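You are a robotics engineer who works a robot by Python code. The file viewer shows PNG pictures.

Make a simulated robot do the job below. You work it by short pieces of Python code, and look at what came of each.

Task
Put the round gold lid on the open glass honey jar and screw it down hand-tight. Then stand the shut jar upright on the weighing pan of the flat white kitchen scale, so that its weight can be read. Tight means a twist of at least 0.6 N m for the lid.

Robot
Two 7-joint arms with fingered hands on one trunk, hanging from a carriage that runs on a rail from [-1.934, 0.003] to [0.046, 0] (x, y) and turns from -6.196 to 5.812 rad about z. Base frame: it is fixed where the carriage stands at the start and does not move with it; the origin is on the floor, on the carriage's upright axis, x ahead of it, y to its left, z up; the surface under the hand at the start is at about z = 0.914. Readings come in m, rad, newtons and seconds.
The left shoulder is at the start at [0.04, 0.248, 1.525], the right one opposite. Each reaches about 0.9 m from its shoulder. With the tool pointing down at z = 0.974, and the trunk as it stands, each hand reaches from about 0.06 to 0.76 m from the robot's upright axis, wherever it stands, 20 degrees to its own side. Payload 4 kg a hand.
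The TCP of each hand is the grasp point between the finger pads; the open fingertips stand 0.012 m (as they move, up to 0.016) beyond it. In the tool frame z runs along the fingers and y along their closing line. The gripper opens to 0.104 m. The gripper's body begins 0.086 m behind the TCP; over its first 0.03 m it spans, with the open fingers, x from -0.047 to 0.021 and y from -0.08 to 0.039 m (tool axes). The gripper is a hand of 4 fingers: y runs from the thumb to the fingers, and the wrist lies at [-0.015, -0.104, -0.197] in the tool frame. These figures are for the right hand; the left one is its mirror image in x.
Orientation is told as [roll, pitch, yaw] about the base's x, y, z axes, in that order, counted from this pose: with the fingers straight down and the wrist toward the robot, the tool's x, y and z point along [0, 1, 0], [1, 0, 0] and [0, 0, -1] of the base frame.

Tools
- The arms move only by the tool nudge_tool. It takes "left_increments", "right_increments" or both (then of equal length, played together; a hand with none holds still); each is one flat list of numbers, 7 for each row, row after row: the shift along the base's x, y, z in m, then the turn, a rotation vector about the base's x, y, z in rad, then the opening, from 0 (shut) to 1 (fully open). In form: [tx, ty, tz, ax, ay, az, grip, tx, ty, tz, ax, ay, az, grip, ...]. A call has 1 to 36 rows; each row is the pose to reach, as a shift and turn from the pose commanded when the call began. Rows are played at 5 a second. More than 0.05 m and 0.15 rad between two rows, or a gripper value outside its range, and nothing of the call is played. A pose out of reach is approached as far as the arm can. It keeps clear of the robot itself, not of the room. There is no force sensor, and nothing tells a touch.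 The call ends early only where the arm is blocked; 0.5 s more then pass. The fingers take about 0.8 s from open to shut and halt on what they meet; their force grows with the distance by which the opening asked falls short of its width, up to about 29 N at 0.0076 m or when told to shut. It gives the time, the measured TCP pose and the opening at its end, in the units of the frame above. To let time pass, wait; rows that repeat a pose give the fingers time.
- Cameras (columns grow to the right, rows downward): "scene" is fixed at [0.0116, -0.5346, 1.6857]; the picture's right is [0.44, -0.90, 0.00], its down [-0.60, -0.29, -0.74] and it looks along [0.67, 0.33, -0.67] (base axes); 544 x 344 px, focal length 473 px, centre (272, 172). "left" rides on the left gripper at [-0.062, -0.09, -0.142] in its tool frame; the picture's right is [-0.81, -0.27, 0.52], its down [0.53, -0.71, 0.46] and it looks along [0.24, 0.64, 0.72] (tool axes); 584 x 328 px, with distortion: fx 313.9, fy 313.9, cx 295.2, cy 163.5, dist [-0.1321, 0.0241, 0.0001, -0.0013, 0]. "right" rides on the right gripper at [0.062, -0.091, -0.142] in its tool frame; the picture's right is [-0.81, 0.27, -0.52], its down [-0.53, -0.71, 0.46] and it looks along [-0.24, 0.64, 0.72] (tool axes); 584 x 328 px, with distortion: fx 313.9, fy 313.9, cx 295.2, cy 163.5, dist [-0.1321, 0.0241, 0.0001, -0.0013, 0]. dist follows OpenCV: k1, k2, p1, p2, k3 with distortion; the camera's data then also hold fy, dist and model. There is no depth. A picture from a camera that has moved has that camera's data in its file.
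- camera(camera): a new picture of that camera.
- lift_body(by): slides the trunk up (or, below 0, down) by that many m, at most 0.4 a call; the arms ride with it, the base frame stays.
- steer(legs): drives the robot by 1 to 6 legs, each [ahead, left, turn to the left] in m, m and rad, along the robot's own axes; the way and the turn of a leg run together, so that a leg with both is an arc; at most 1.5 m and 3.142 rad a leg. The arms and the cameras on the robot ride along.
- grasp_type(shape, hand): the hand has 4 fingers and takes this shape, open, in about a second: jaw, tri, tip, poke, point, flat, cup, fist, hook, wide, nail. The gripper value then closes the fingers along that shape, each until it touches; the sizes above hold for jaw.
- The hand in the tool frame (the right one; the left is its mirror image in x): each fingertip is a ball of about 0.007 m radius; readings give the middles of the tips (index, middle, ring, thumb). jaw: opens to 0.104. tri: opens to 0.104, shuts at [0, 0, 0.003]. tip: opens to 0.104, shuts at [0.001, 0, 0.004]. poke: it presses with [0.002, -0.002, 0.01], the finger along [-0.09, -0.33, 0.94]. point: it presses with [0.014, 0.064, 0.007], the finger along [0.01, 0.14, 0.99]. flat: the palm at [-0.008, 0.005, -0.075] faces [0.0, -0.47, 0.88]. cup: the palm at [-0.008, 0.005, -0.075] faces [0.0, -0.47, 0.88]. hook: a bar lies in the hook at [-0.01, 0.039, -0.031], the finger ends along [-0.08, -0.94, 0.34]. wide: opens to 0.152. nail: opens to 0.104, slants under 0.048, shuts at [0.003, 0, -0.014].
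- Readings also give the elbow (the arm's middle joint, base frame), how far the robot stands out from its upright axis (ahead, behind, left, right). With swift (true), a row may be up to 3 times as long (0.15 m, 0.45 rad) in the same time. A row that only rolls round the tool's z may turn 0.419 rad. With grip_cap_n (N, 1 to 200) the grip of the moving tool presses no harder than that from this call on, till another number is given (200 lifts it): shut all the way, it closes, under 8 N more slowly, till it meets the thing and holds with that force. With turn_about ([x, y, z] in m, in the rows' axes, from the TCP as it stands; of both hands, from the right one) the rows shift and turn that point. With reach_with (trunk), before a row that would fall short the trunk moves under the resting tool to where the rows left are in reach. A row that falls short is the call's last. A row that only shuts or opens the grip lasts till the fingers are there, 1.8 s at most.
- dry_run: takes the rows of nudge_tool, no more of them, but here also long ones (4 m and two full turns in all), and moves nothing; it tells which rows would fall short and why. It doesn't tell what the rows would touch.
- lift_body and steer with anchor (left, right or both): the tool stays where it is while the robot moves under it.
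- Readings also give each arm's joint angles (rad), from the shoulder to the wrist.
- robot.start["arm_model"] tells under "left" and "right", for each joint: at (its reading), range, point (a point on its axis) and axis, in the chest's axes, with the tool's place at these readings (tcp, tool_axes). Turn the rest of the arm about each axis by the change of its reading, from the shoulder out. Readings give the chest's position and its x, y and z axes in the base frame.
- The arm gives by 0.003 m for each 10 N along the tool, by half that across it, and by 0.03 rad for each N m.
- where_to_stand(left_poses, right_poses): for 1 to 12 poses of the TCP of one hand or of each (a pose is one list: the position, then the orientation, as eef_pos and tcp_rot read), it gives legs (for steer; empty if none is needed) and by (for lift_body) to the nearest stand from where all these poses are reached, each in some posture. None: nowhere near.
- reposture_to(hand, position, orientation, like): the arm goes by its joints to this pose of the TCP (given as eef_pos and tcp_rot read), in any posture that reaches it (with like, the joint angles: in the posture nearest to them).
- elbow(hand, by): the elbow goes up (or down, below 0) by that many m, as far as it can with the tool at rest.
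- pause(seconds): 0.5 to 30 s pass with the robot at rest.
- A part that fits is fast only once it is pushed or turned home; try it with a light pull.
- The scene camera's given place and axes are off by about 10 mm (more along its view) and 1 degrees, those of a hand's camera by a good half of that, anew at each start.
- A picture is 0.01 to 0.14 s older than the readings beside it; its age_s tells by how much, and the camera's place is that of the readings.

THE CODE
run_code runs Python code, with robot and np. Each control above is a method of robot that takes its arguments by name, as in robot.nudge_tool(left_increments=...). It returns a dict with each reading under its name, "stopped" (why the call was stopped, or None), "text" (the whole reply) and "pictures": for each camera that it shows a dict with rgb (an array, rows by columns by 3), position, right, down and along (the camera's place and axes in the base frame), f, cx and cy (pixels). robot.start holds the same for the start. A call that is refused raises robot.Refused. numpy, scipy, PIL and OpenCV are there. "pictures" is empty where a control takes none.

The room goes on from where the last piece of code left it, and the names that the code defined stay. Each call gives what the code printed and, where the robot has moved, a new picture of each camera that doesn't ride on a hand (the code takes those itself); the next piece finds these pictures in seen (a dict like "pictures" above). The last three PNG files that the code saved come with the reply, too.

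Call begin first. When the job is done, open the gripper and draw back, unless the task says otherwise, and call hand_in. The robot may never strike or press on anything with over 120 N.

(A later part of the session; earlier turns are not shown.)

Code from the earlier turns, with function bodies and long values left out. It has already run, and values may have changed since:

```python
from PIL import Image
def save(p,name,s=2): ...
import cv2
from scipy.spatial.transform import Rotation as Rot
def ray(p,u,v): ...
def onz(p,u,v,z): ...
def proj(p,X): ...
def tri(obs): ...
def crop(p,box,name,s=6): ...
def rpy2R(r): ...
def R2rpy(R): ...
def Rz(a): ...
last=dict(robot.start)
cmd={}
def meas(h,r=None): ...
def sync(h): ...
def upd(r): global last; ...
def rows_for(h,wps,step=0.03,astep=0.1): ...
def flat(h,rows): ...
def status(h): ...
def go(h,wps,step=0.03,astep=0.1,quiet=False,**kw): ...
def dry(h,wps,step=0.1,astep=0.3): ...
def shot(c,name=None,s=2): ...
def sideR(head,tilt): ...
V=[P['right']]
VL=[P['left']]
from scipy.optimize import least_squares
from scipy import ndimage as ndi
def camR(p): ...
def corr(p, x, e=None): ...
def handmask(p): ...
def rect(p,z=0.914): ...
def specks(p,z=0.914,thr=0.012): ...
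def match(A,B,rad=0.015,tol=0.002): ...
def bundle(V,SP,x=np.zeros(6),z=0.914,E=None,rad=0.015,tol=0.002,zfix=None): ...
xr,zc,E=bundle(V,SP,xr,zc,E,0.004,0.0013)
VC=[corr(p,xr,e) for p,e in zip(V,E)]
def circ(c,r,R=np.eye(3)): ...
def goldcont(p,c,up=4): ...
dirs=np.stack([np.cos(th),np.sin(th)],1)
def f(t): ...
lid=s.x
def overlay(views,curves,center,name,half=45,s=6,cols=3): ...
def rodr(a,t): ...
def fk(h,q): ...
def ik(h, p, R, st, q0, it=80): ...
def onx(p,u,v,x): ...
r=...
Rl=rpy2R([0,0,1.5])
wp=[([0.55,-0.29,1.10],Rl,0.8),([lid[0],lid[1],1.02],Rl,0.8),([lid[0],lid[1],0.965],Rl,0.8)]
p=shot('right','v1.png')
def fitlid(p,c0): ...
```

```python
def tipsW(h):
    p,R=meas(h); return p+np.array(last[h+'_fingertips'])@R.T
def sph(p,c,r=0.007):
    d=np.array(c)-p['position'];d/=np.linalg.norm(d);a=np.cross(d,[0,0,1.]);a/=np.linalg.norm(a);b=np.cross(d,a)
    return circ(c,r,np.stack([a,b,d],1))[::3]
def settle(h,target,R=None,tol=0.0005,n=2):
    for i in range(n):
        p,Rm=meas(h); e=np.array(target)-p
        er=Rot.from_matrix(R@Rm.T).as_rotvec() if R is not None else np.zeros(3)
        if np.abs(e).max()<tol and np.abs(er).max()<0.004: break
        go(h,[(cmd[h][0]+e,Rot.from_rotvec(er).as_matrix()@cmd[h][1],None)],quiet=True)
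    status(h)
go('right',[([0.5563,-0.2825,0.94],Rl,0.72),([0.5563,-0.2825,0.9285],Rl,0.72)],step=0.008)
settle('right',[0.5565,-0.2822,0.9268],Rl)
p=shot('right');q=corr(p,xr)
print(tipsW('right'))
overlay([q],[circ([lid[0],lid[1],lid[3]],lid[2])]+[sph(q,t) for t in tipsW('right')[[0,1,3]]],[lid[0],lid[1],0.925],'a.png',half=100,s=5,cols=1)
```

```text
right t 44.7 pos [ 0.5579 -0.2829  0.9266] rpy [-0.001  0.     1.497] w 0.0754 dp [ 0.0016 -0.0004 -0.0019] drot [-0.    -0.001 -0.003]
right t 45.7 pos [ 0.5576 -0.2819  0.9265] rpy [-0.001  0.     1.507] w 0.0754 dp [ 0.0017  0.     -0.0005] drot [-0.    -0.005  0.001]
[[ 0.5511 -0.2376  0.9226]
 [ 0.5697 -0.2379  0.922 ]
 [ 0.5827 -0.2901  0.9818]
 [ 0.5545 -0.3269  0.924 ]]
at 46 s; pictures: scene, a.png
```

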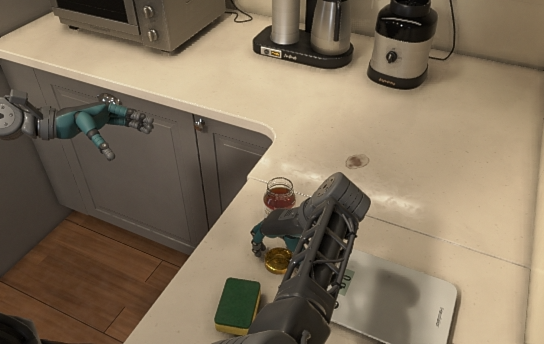

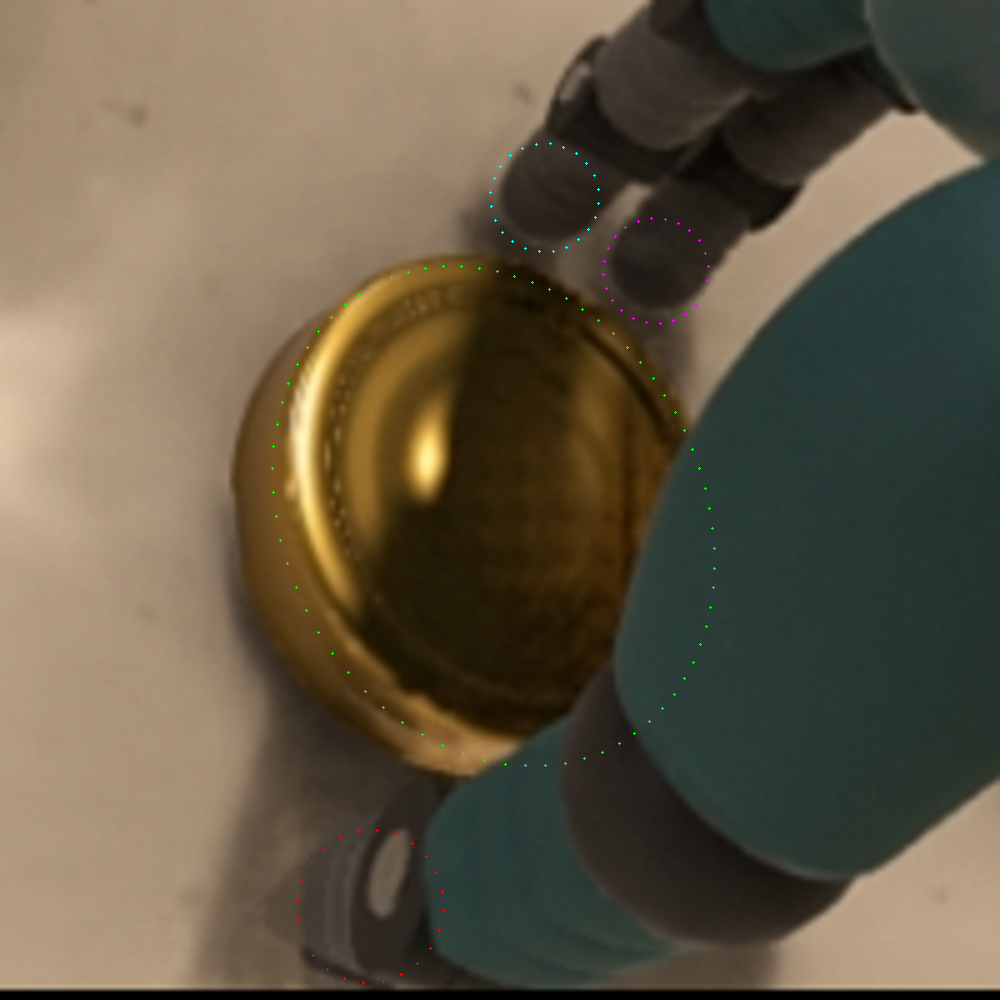

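```python
go('right',[(cmd['right'][0]+[-0.0008,0,0],None,0.62)])
r=go('right',[(None,None,0.0)],grip_cap_n=15);print(r['right_fingertips'])
pg=shot('right'); 
r=go('right',[(cmd['right'][0]+[0,0,0.02],None,None)],step=0.006)
r=go('right',[(cmd['right'][0]+[0,0,0.10],None,None)],step=0.02);print(r['right_fingertips'])
ph=shot('right'); pl=shot('left','v2.png')
def two(ps,box,name,s=4):
    ims=[np.array(Image.fromarray(p['rgb']).crop(box).resize(((box[2]-box[0])*s,(box[3]-box[1])*s),Image.BICUBIC)) for p in ps]
    Image.fromarray(np.hstack(ims)).save(name)
two([pg,ph],(200,130,400,328),'a.png')
```

```text
right t 46.8 pos [ 0.5565 -0.2831  0.9264] rpy [-0.001  0.001  1.507] w 0.0647 dp [ 0.0014 -0.0012 -0.0006] drot [-0.001 -0.005  0.001]
right t 48.3 pos [ 0.5566 -0.283   0.9264] rpy [-0.001  0.     1.507] w 0.05 dp [ 0.0015 -0.0011 -0.0006] drot [-0.    -0.005  0.001]
[[0.0088, 0.0323, 0.0045], [-0.0095, 0.0327, 0.0043], [-0.0253, -0.0074, -0.0608], [0.0013, -0.0348, 0.0033]]
right t 49.6 pos [ 0.5549 -0.2828  0.947 ] rpy [0.005 0.    1.505] w 0.05 dp [-0.0002 -0.0009  0.    ] drot [ 0.     0.001 -0.001]
right t 51.1 pos [ 0.5561 -0.2815  1.0474] rpy [0.005 0.    1.505] w 0.05 dp [0.001  0.0004 0.0004] drot [ 0.     0.001 -0.001]
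[[0.0088, 0.0323, 0.0045], [-0.0095, 0.0327, 0.0043], [-0.0245, -0.0051, -0.0649], [0.0006, -0.0343, 0.0022]]
at 51 s; pictures: scene, v2.png, a.png
```

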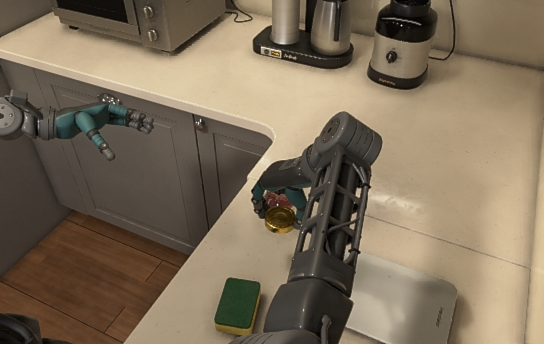

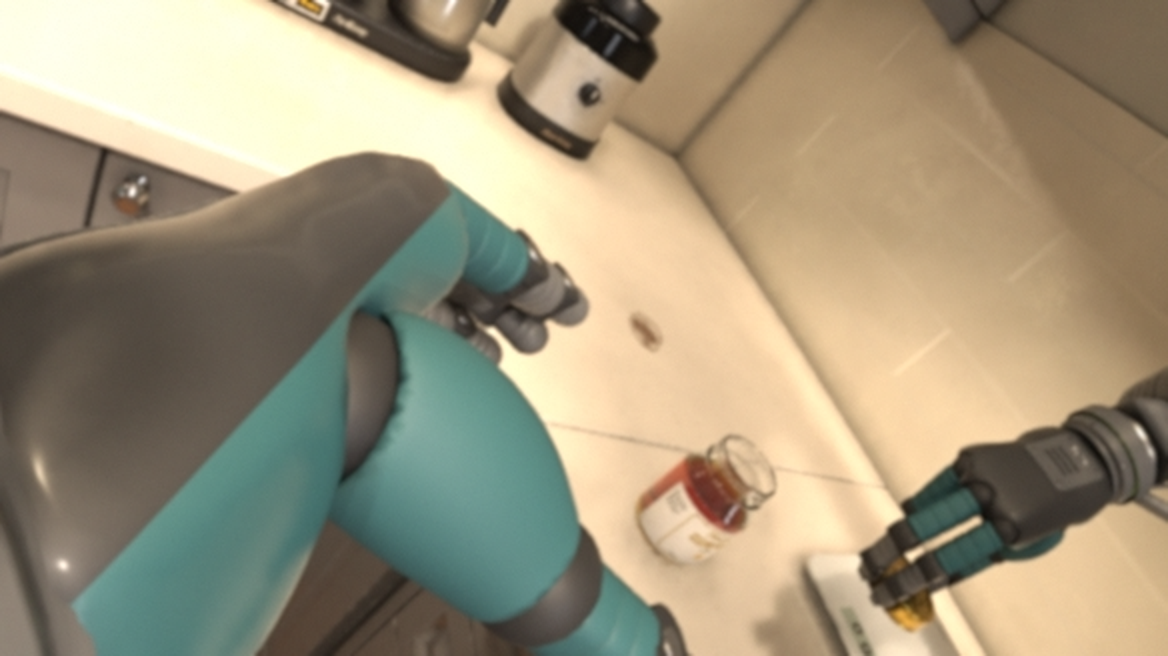

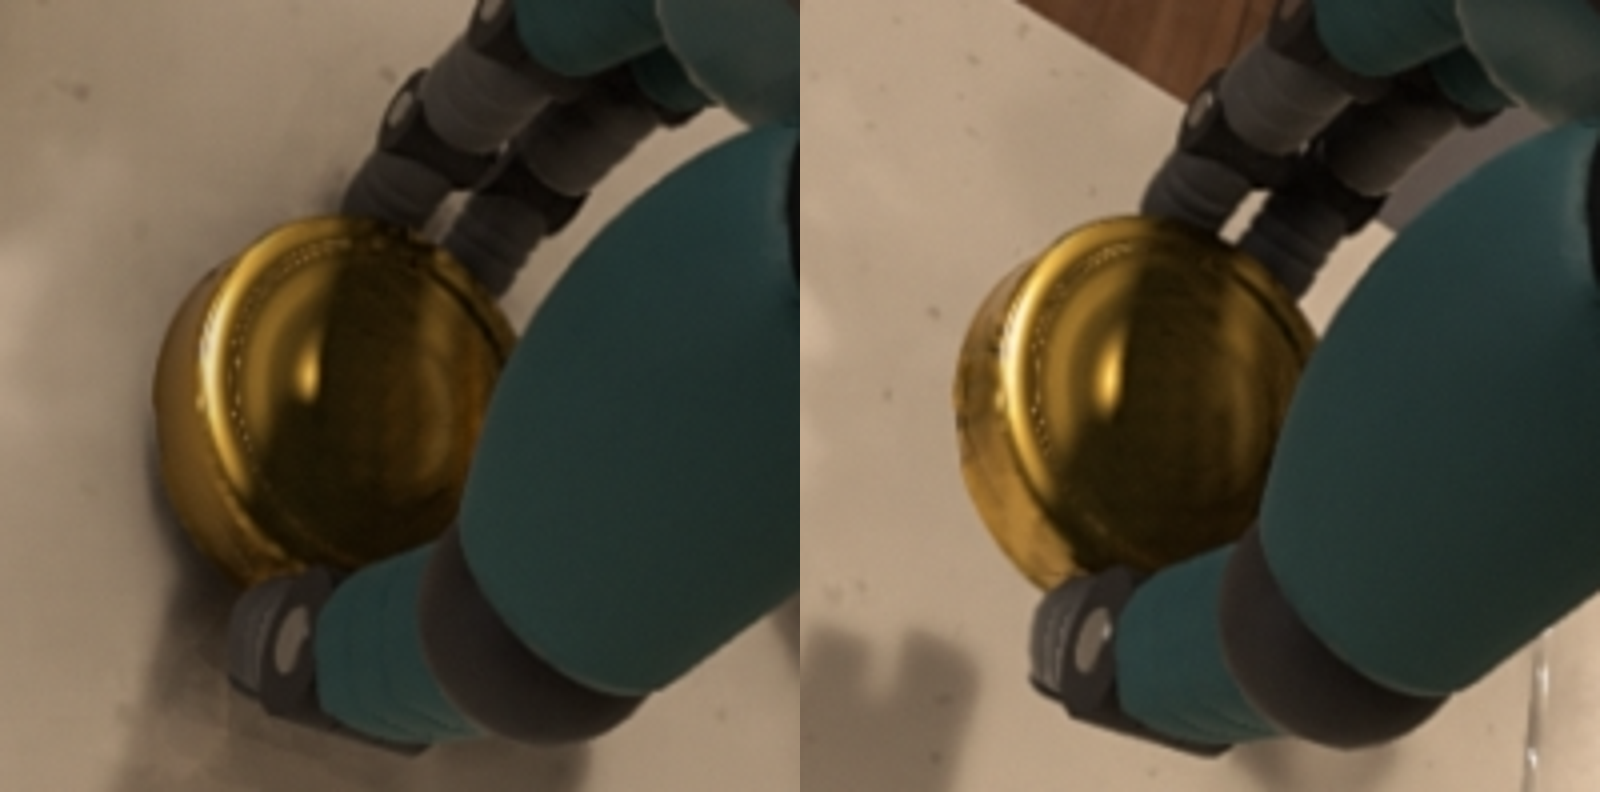

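```python
go('right',[([0.54,-0.36,1.10],rpy2R([0,0,0.7]),None)])
print(last['right_elbow'])
RS=sideR(-1.57,0.35); jar=np.array([0.6669,-0.2307])
G=np.array([jar[0],jar[1]-0.002,0.956])
pre=G-RS[:,2]*0.09
dry('left',[(pre+[0,0.03,0.05],RS,1.0),(pre,RS,1.0),(G,RS,1.0)])
go('left',[(pre+[0,0.03,0.05],RS,1.0),(pre,RS,1.0)],step=0.025)
print(last['left_elbow'],last['left_joint angles'],last['chest position'])
p=shot('right','v1.png');pl=shot('left','v2.png');VL.append(pl)
```

```text
right t 53.3 pos [ 0.5415 -0.3615  1.0992] rpy [ 0.003 -0.004  0.699] w 0.05 dp [ 0.0015 -0.0015 -0.0008] drot [ 0.005 -0.001 -0.001]
[0.1372, -0.4894, 1.1961]
5 every row is in reach
left fingertips at the last pose, as now bent (base frame): [[0.725, -0.237, 0.96], [0.726, -0.232, 0.944], [0.727, -0.223, 0.929], [0.608, -0.234, 0.955]]
left t 56.3 pos [ 0.6655 -0.1479  0.9878] rpy [-1.219  0.001  0.004] w 0.1037 dp [-0.0013  0.0003  0.0009] drot [0.002 0.001 0.003]
[0.2891, 0.258, 1.1027] [0.398, 0.229, -0.62, 1.25, 1.196, -0.257, 0.532] [0.0393, -0.0002, 1.3901]
at 56 s; pictures: scene, v1.png, v2.png
```

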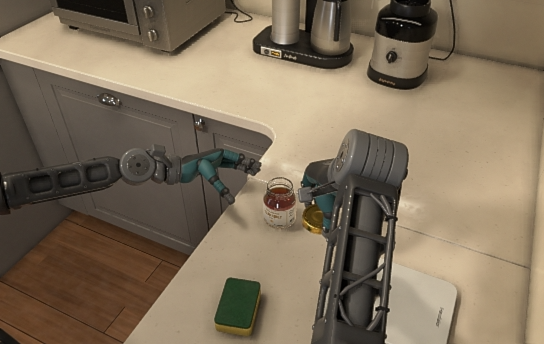

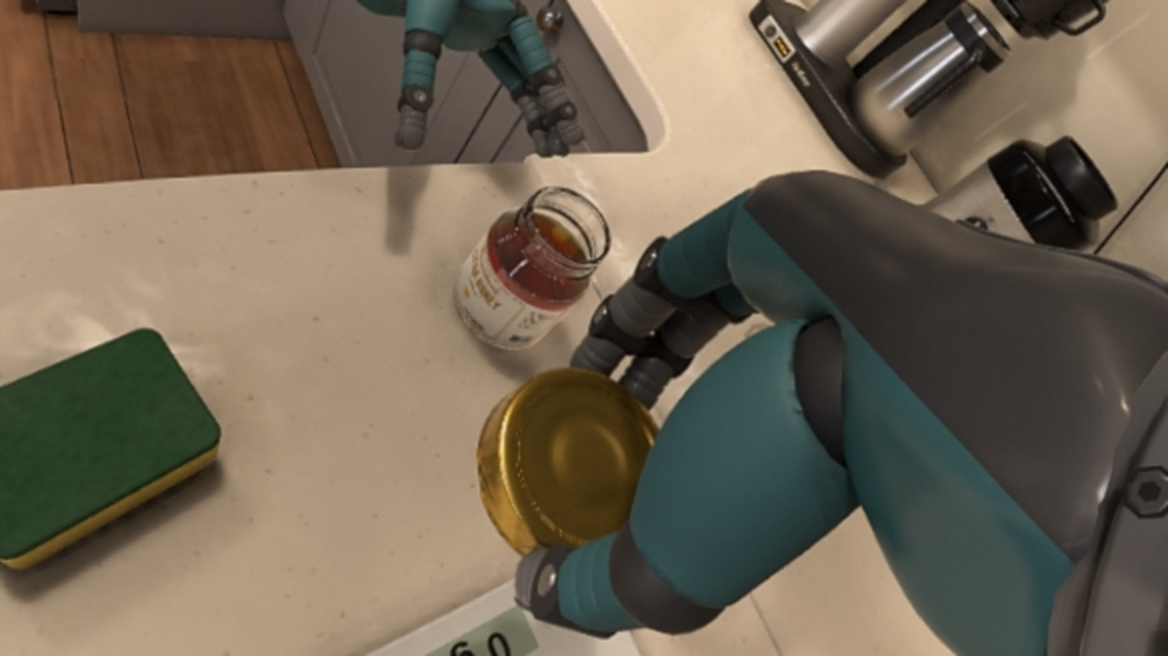

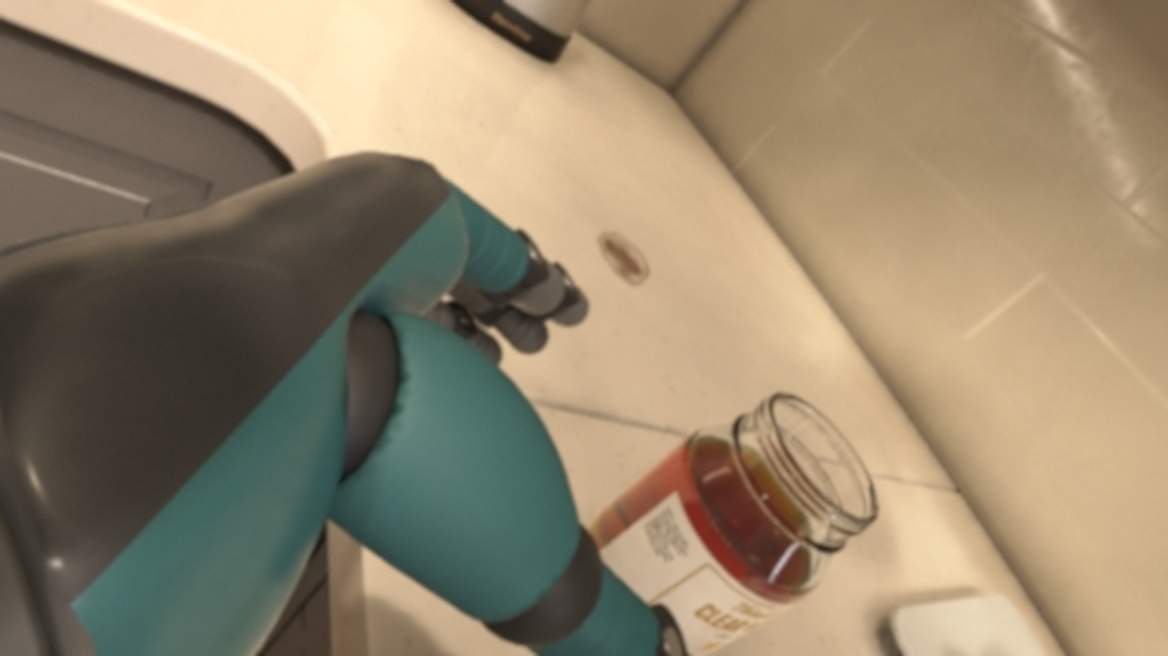

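```python
go('left',[(G+[0.0005,0,0],RS,1.0)],step=0.012)
settle('left',G,RS,tol=0.001,n=1)
print(tipsW('left'))
p=shot('right');pl=shot('left','v2.png');VL.append(pl)
q=corr(p,xr)
overlay([q],[circ([*jar,1.0075],0.0265),circ([*jar,0.918],0.033)]+[sph(q,t) for t in tipsW('left')[[0,1,3]]],[*jar,0.96],'a.png',half=80,s=6,cols=1)
```

```text
left t 58.4 pos [ 0.6675 -0.2323  0.9558] rpy [-1.219  0.001  0.004] w 0.1037 dp [ 0.0001  0.0004 -0.0002] drot [0.002 0.001 0.003]
left t 58.4 pos [ 0.6675 -0.2323  0.9558] rpy [-1.219  0.001  0.004] w 0.1037 dp [ 0.0001  0.0004 -0.0002] drot [0.002 0.001 0.003]
[[ 0.7253 -0.2366  0.9606]
 [ 0.7272 -0.2315  0.9439]
 [ 0.7273 -0.2225  0.9293]
 [ 0.6087 -0.2339  0.955 ]]
at 58 s; pictures: scene, v2.png, a.png
```

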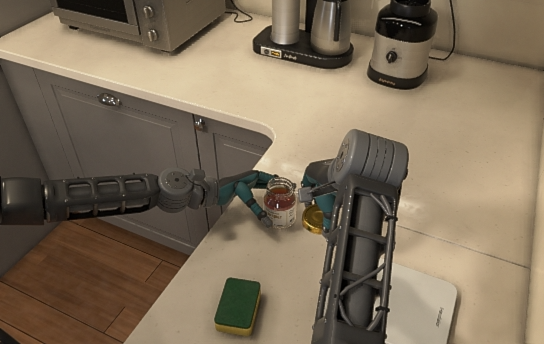

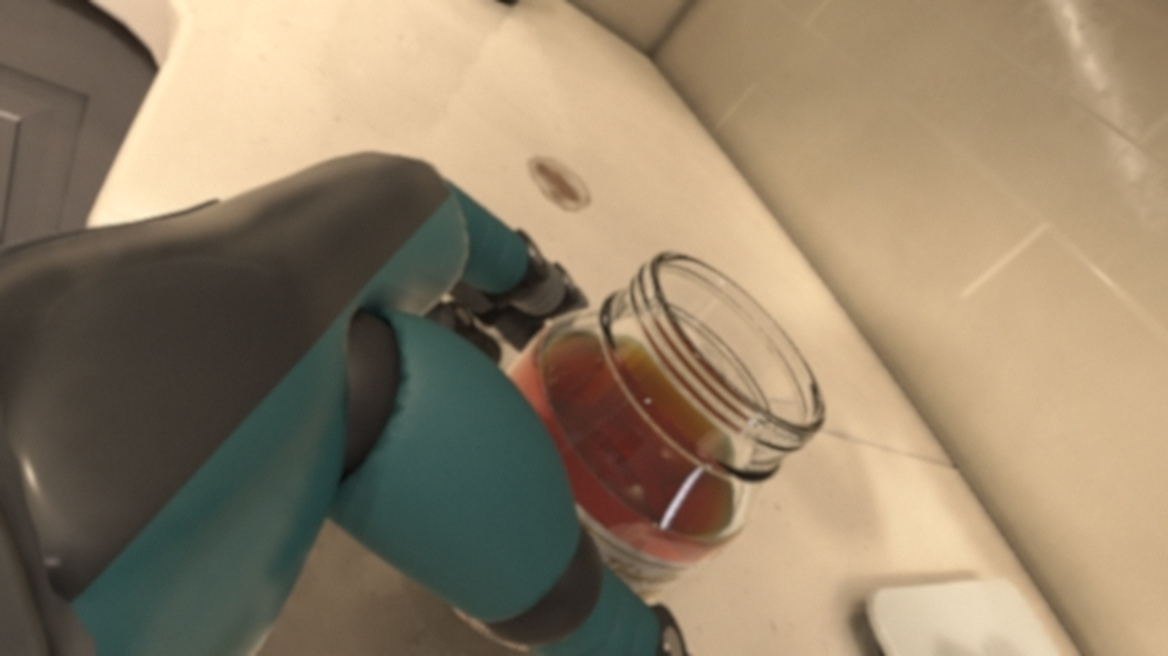

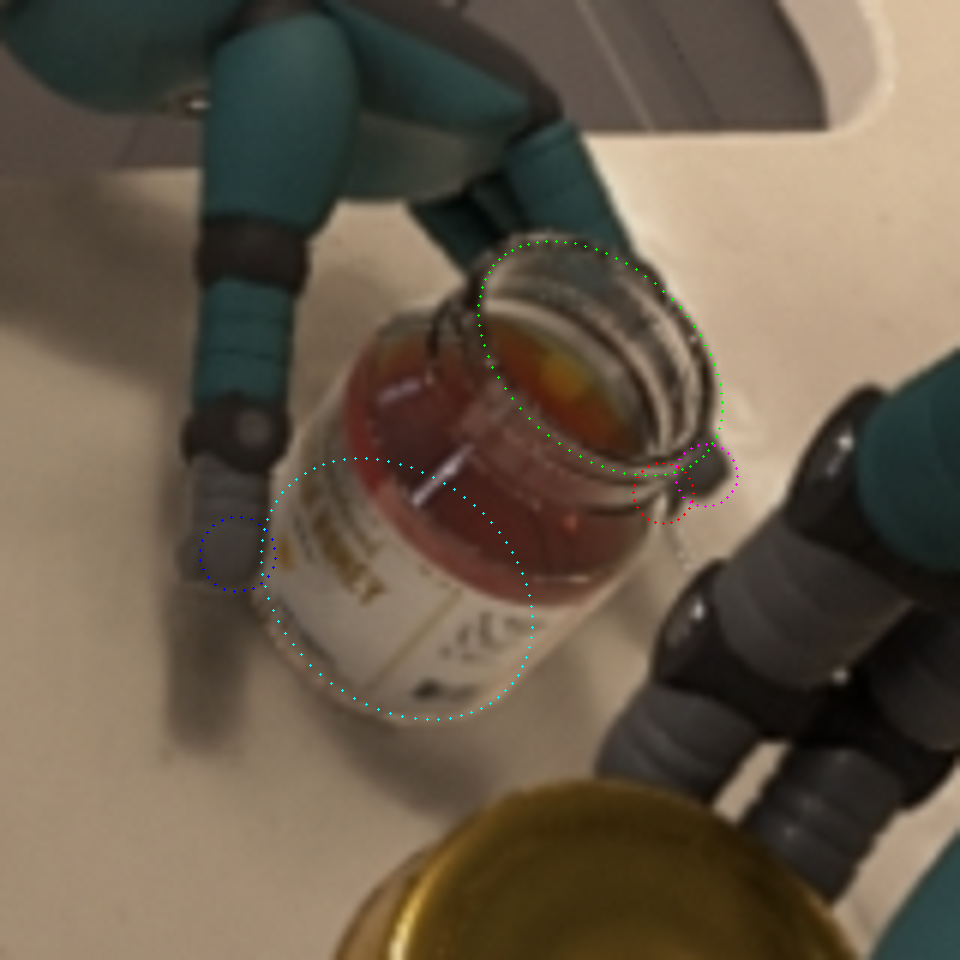

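```python
p_open=pl
go('left',[(cmd['left'][0]+[0,-0.002,0],None,0.8)])
r=go('left',[(None,None,0.0)],grip_cap_n=6);print(r['left_fingertips'])
p_a=shot('left')
r=go('left',[(None,None,0.0)]*3,grip_cap_n=200);print(r['left_fingertips'])
p_b=shot('left');p=shot('right');q=corr(p,xr)
two([p_open,p_a,p_b],(230,110,430,328),'b.png',3)
overlay([q],[circ([*jar,1.0075],0.0265),circ([*jar,0.918],0.033)]+[sph(q,t) for t in tipsW('left')[[0,1,3]]],[*jar,0.96],'a.png',half=80,s=6,cols=1)
```

```text
left t 59.0 pos [ 0.666  -0.234   0.9552] rpy [-1.219  0.001  0.004] w 0.0891 dp [-0.0014  0.0007 -0.0008] drot [0.002 0.001 0.003]
left t 60.5 pos [ 0.6662 -0.2337  0.9552] rpy [-1.219  0.001  0.004] w 0.068 dp [-0.0012  0.001  -0.0008] drot [0.002 0.001 0.003]
[[-0.0054, 0.0373, 0.0048], [0.0116, 0.04, 0.0038], [0.0268, 0.0378, 0.0005], [0.0, -0.042, 0.0036]]
left t 61.6 pos [ 0.6661 -0.2342  0.9552] rpy [-1.217  0.     0.005] w 0.0561 dp [-0.0013  0.0005 -0.0008] drot [0.004 0.    0.004]
[[-0.0053, 0.0359, 0.0038], [0.0117, 0.038, 0.004], [0.0273, 0.0372, -0.0006], [-0.001, -0.0379, 0.0026]]
at 62 s; pictures: scene, b.png, a.png
```

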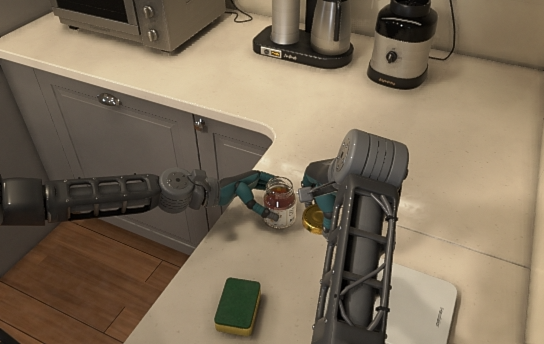

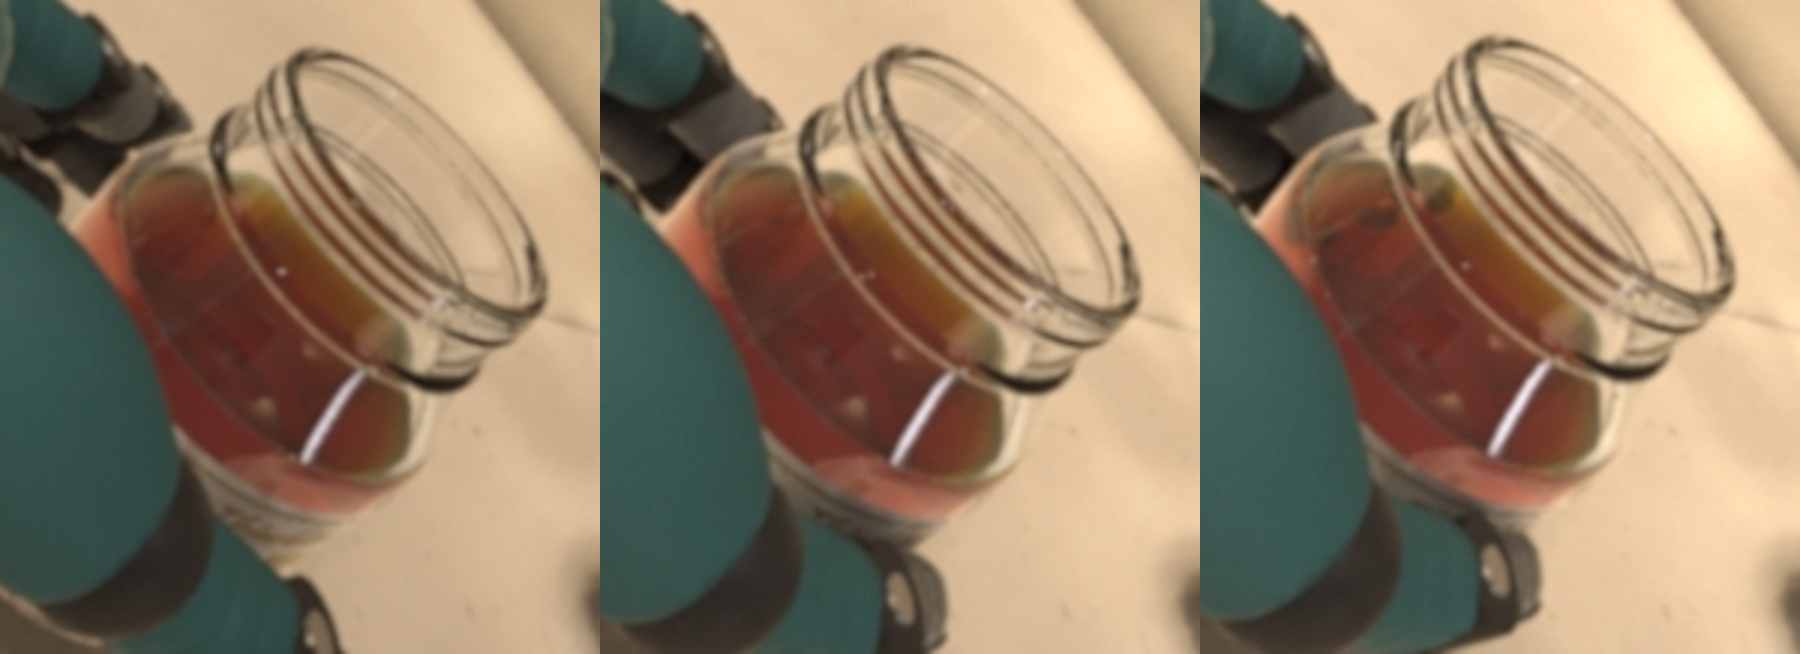

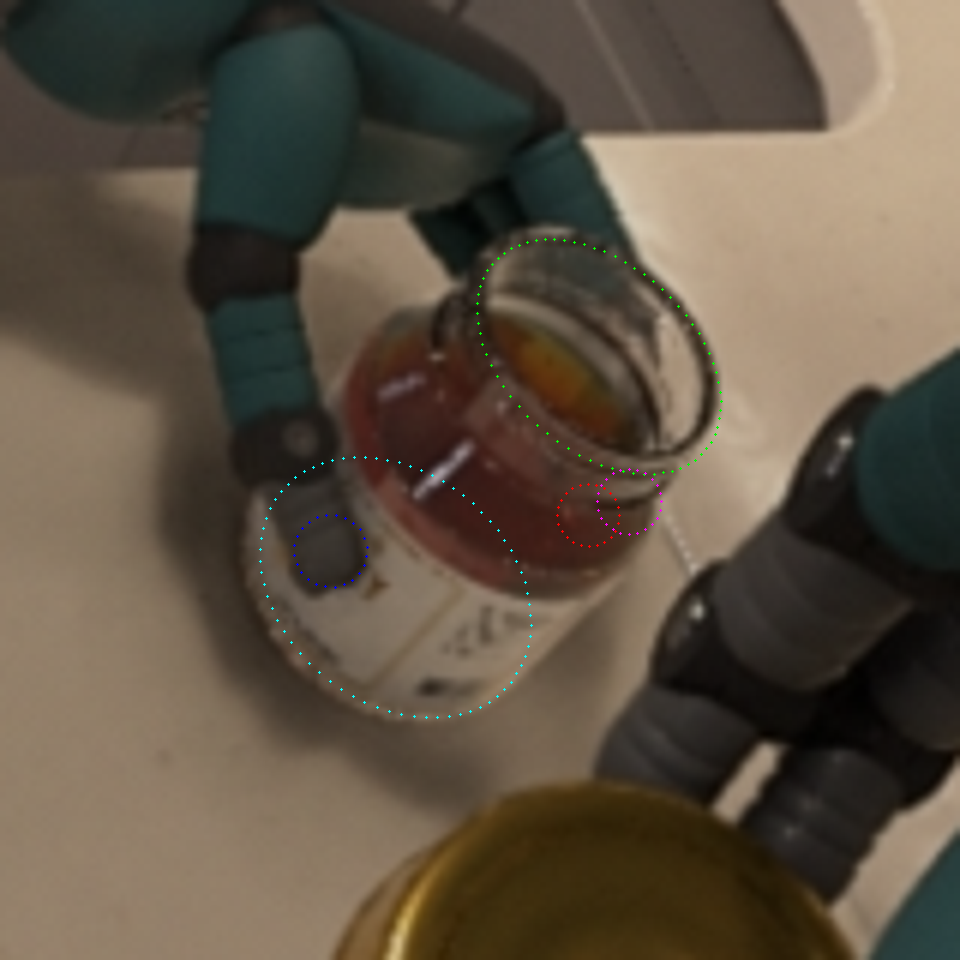

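```python
c0=cmd['left'][0].copy()
go('left',[(c0+[0,0,0.012],None,None)],step=0.004)
p_c=shot('left')
D=np.array([-0.097,0.022,0])
go('left',[(c0+[0,0,0.012]+D,None,None)],step=0.01)
go('left',[(c0+D,None,None)],step=0.003)
p_d=shot('left');p=shot('right','v1.png');q=corr(p,xr)
two([p_b,p_c,p_d],(230,110,430,328),'b.png',3)
jar2=jar+D[:2]
overlay([q],[circ([*jar2,1.0075],0.0265),circ([*jar2,0.918],0.033)]+[sph(q,t) for t in tipsW('left')[[0,1,3]]],[*jar2,0.96],'a.png',half=80,s=6,cols=1)
print(last['left_fingertips'],last['left_elbow'])
```

```text
left t 62.6 pos [ 0.6674 -0.2345  0.9676] rpy [-1.221  0.001  0.004] w 0.0543 dp [ 0.      0.0002 -0.0004] drot [-0.     0.001  0.003]
left t 65.0 pos [ 0.5706 -0.2119  0.9667] rpy [-1.221  0.001  0.006] w 0.0525 dp [ 0.0002  0.0008 -0.0013] drot [-0.     0.001  0.005]
left t 66.1 pos [ 0.5723 -0.2123  0.958 ] rpy [-1.222 -0.002  0.004] w 0.0522 dp [0.0019 0.0004 0.002 ] drot [-0.001 -0.002  0.003]
[[-0.0056, 0.035, 0.004], [0.0117, 0.0367, 0.0037], [0.0273, 0.0372, -0.0006], [-0.0017, -0.0371, 0.0025]] [0.209, 0.2122, 1.0718]
at 66 s; pictures: scene, v1.png, b.png, a.png
```

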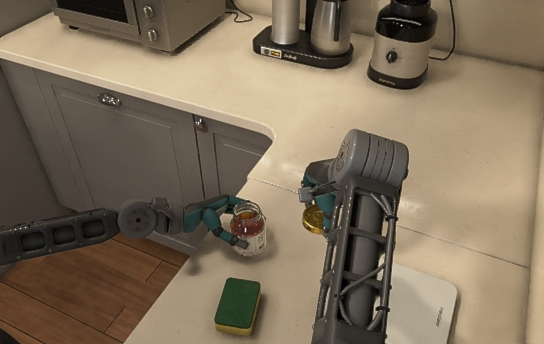

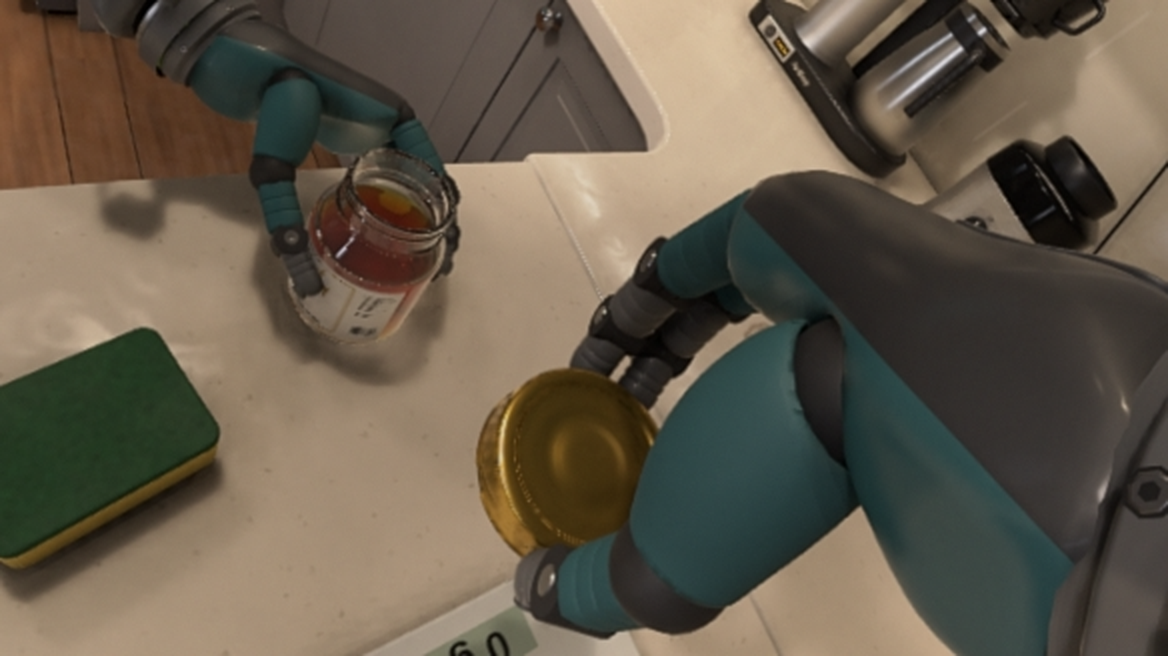

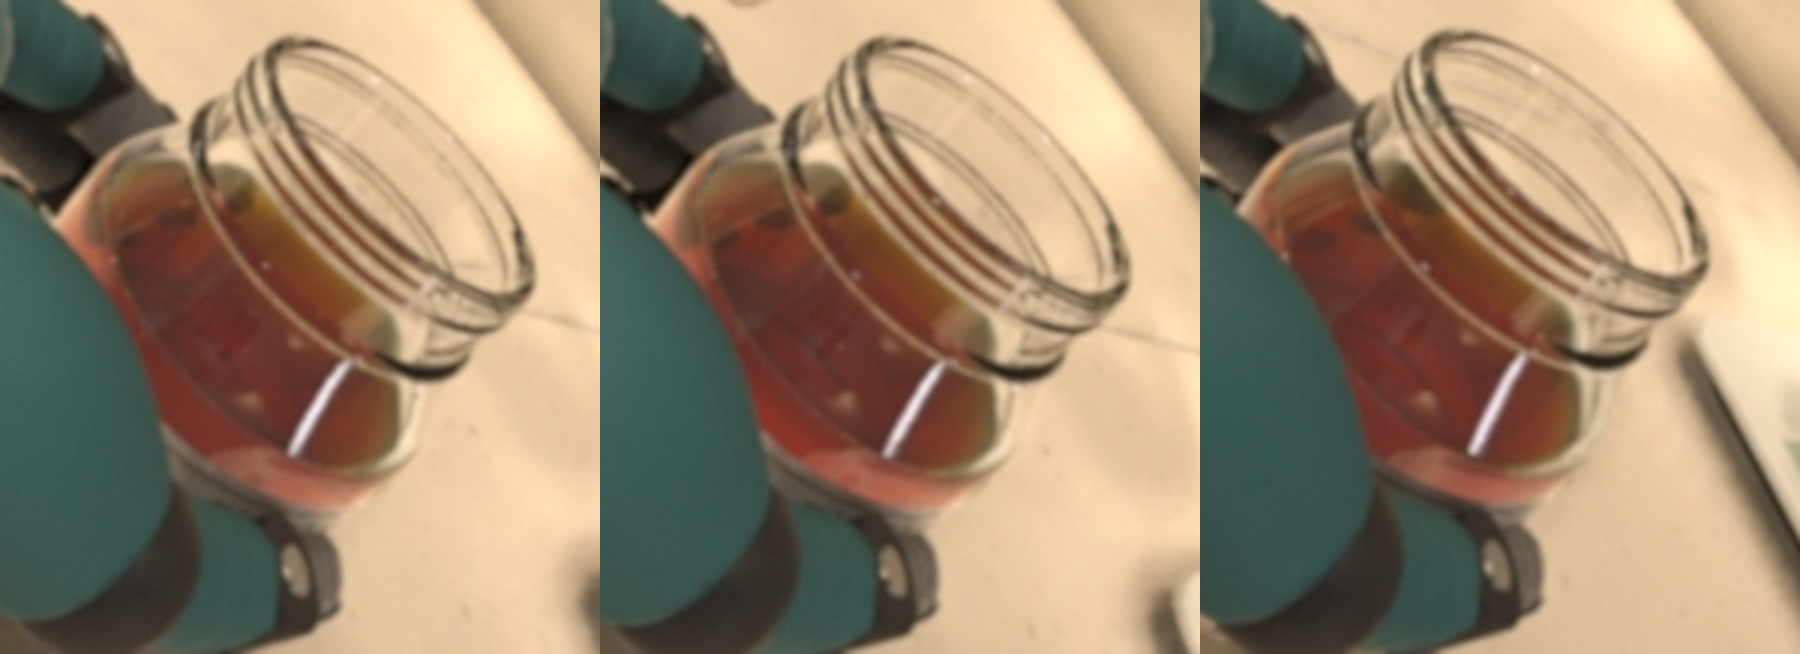

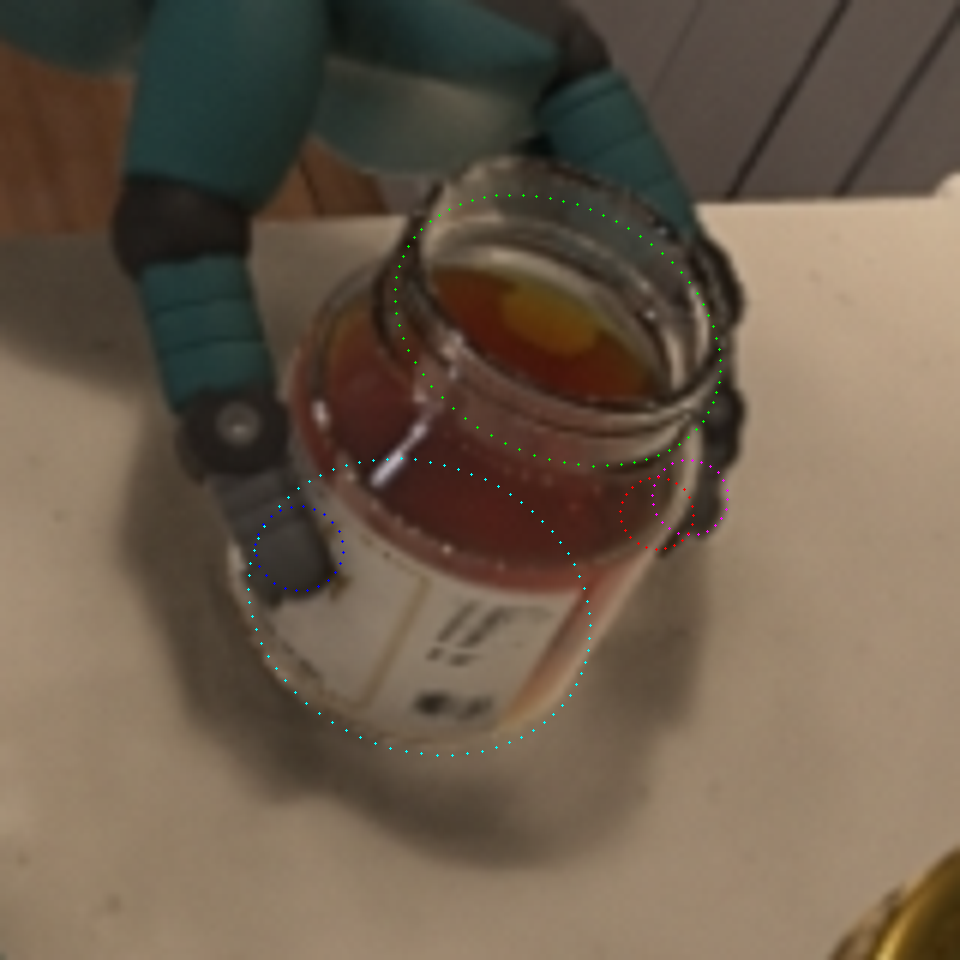

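```python
for g in (0.56,0.6,0.64,0.68,0.74,0.85,1.0):
    r=go('left',[(None,None,g)],quiet=True); print(g,r['left_width'],r['left_eef_pos'])
p=shot('right');q=corr(p,xr);p_e=shot('left','v2.png')
overlay([q],[circ([*jar2,1.0075],0.0265),circ([*jar2,0.918],0.033)]+[sph(q,t) for t in tipsW('left')[[0,1,3]]],[*jar2,0.96],'a.png',half=80,s=6,cols=1)
```

```text
0.56 0.0612 [0.5703, -0.2127, 0.9551]
0.6 0.0635 [0.5708, -0.2127, 0.9554]
0.64 0.0674 [0.5707, -0.2127, 0.9553]
0.68 0.07 [0.5707, -0.2127, 0.9552]
0.74 0.0774 [0.5707, -0.2127, 0.9553]
0.85 0.0893 [0.5707, -0.2127, 0.9553]
1.0 0.0974 [0.5707, -0.2127, 0.9553]
at 75 s; pictures: scene, v2.png, a.png
```

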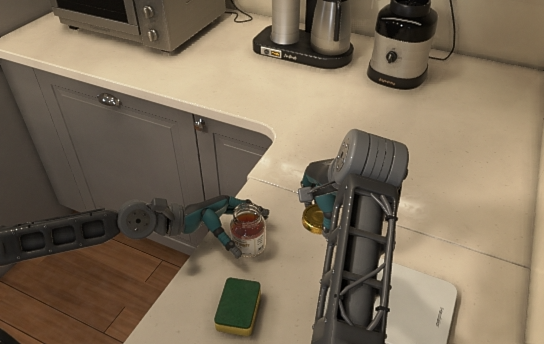

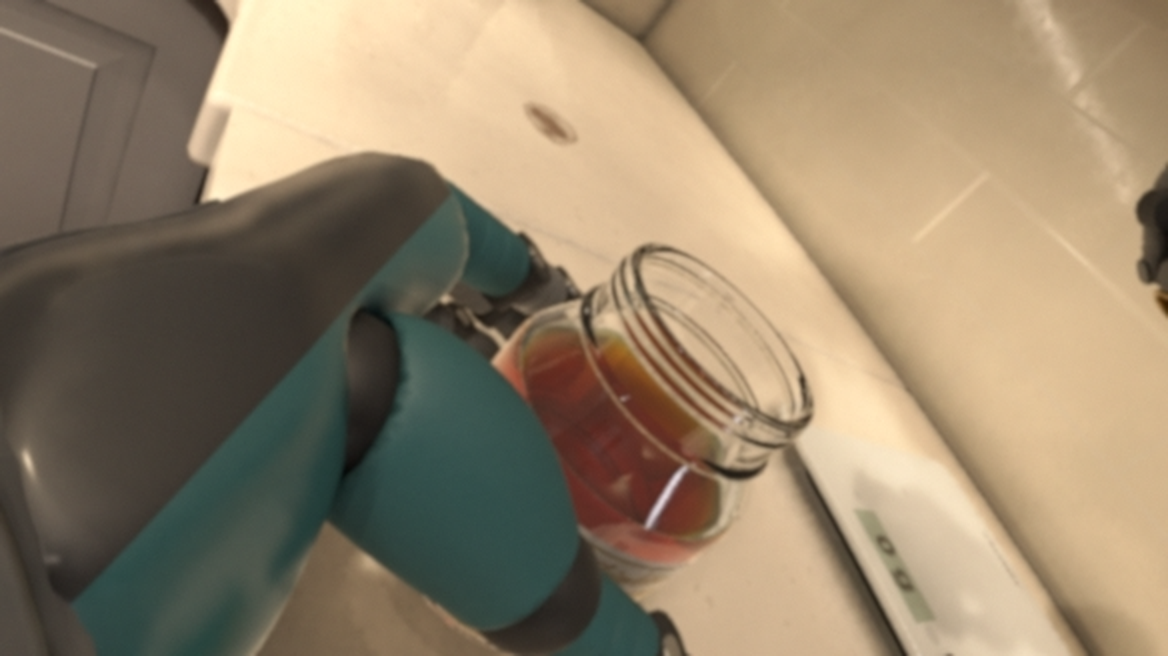

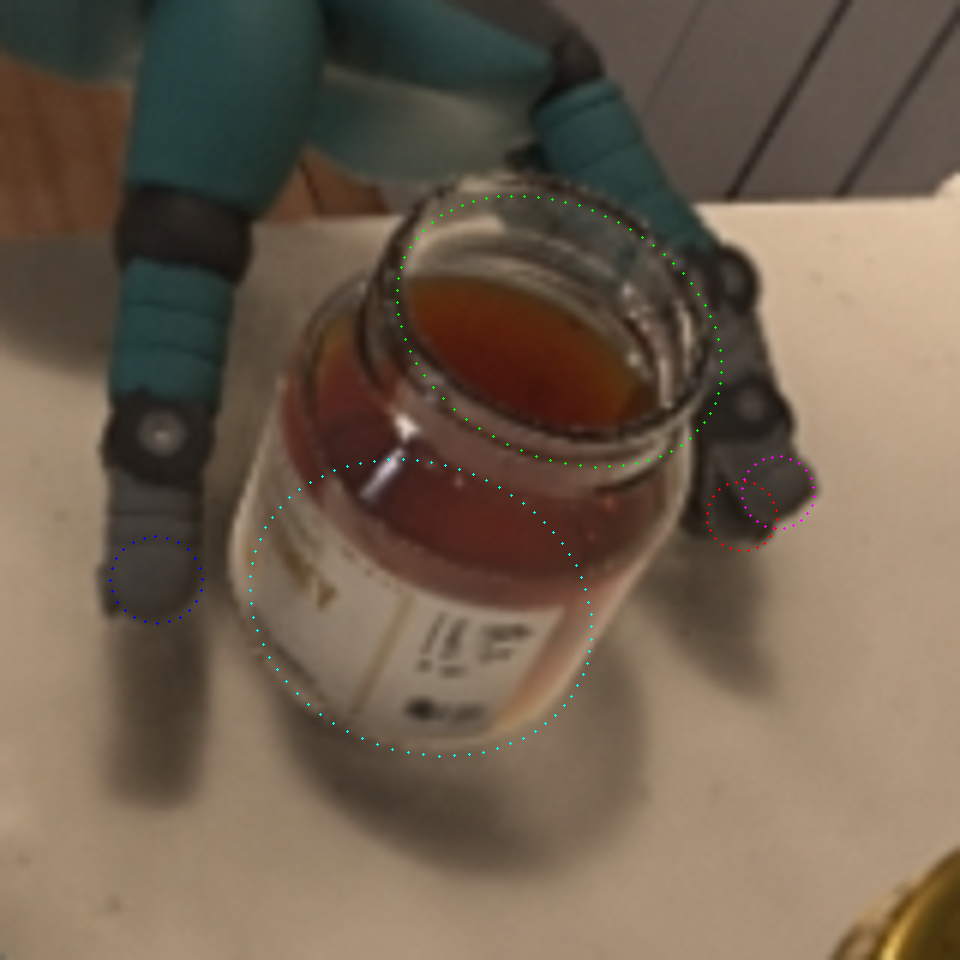

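```python
from scipy.optimize import minimize
def ridge(p,s=0.8):
    g=p['rgb'].astype(np.float32).mean(2); a=cv2.GaussianBlur(g,(0,0),s); b=cv2.GaussianBlur(g,(0,0),2.5)
    return (a-b)/(b+10)
def samp(I,uv): return ndi.map_coordinates(I,[uv[:,1],uv[:,0]],order=1,mode='nearest')
def fitmouth(ps,c0,z=None,r=None,rng=0.004):
    Is=[ridge(p) for p in ps]
    def f(t):
        zz=t[2] if z is None else z; rr=t[3] if r is None else r
        return np.mean([samp(I,proj(p,circ([t[0],t[1],zz],rr))).mean() for I,p in zip(Is,ps)])
    best=min(((f([c0[0]+a,c0[1]+b,1.0075,0.026]),a,b) for a in np.arange(-rng,rng+1e-6,0.0007) for b in np.arange(-rng,rng+1e-6,0.0007)))
    x0=np.array([c0[0]+best[1],c0[1]+best[2],1.0075,0.026])
    s=minimize(f,x0,method='Nelder-Mead',options=dict(initial_simplex=np.vstack([x0,x0+np.eye(4)*0.0006]),xatol=1e-5,fatol=1e-6))
    return s.x,s.fun
mo,_=fitmouth([VC[i] for i in (0,1,4,5)],jar);print(mo,_)
print(fitmouth([q],[0.5695,-0.204],mo[2],mo[3]))
RS2=sideR(-1.57,0.08)
dry('left',[([0.5695,-0.201,0.959],RS2,1.0)])
go('left',[([0.5695,-0.201,0.961],RS2,1.0)],step=0.005,astep=0.04)
print(last['left_elbow'],last['left_joint angles'],tipsW('left'))
p=shot('right','v1.png');q=corr(p,xr);p_e=shot('left','v2.png')
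mj,_=fitmouth([q],[0.5695,-0.204],mo[2],mo[3]);print(mj,_)
overlay([q],[circ([*mj[:2],mo[2]],mo[3]),circ([*mj[:2],0.918],0.033)]+[sph(q,t) for t in tipsW('left')[[0,1,3]]],[*jar2,0.96],'a.png',half=80,s=6,cols=1)
```

```text
[ 0.6668 -0.231   1.0093  0.0249] -0.14086399972438812
(array([ 0.5686, -0.2051,  1.0074,  0.0262]), np.float64(-0.09113197773694992))
1 every row is in reach
left fingertips at the last pose, as now bent (base frame): [[0.627, -0.204, 0.964], [0.629, -0.204, 0.947], [0.63, -0.198, 0.93], [0.511, -0.203, 0.958]]
left t 79.0 pos [ 0.5704 -0.2011  0.9602] rpy [-1.487 -0.001  0.004] w 0.0974 dp [ 0.0009 -0.0001 -0.0008] drot [ 0.004 -0.001  0.003]
[0.3004, 0.2714, 1.1112] [0.48, 0.307, -1.169, 1.206, 1.11, 0.346, 1.054] [[ 0.6272 -0.2048  0.9656]
 [ 0.6284 -0.2047  0.9482]
 [ 0.6306 -0.1993  0.933 ]
 [ 0.5119 -0.2034  0.9601]]
[ 0.5688 -0.2051  1.0072  0.0266] -0.10905854403972626
at 79 s; pictures: scene, v1.png, v2.png, a.png
```

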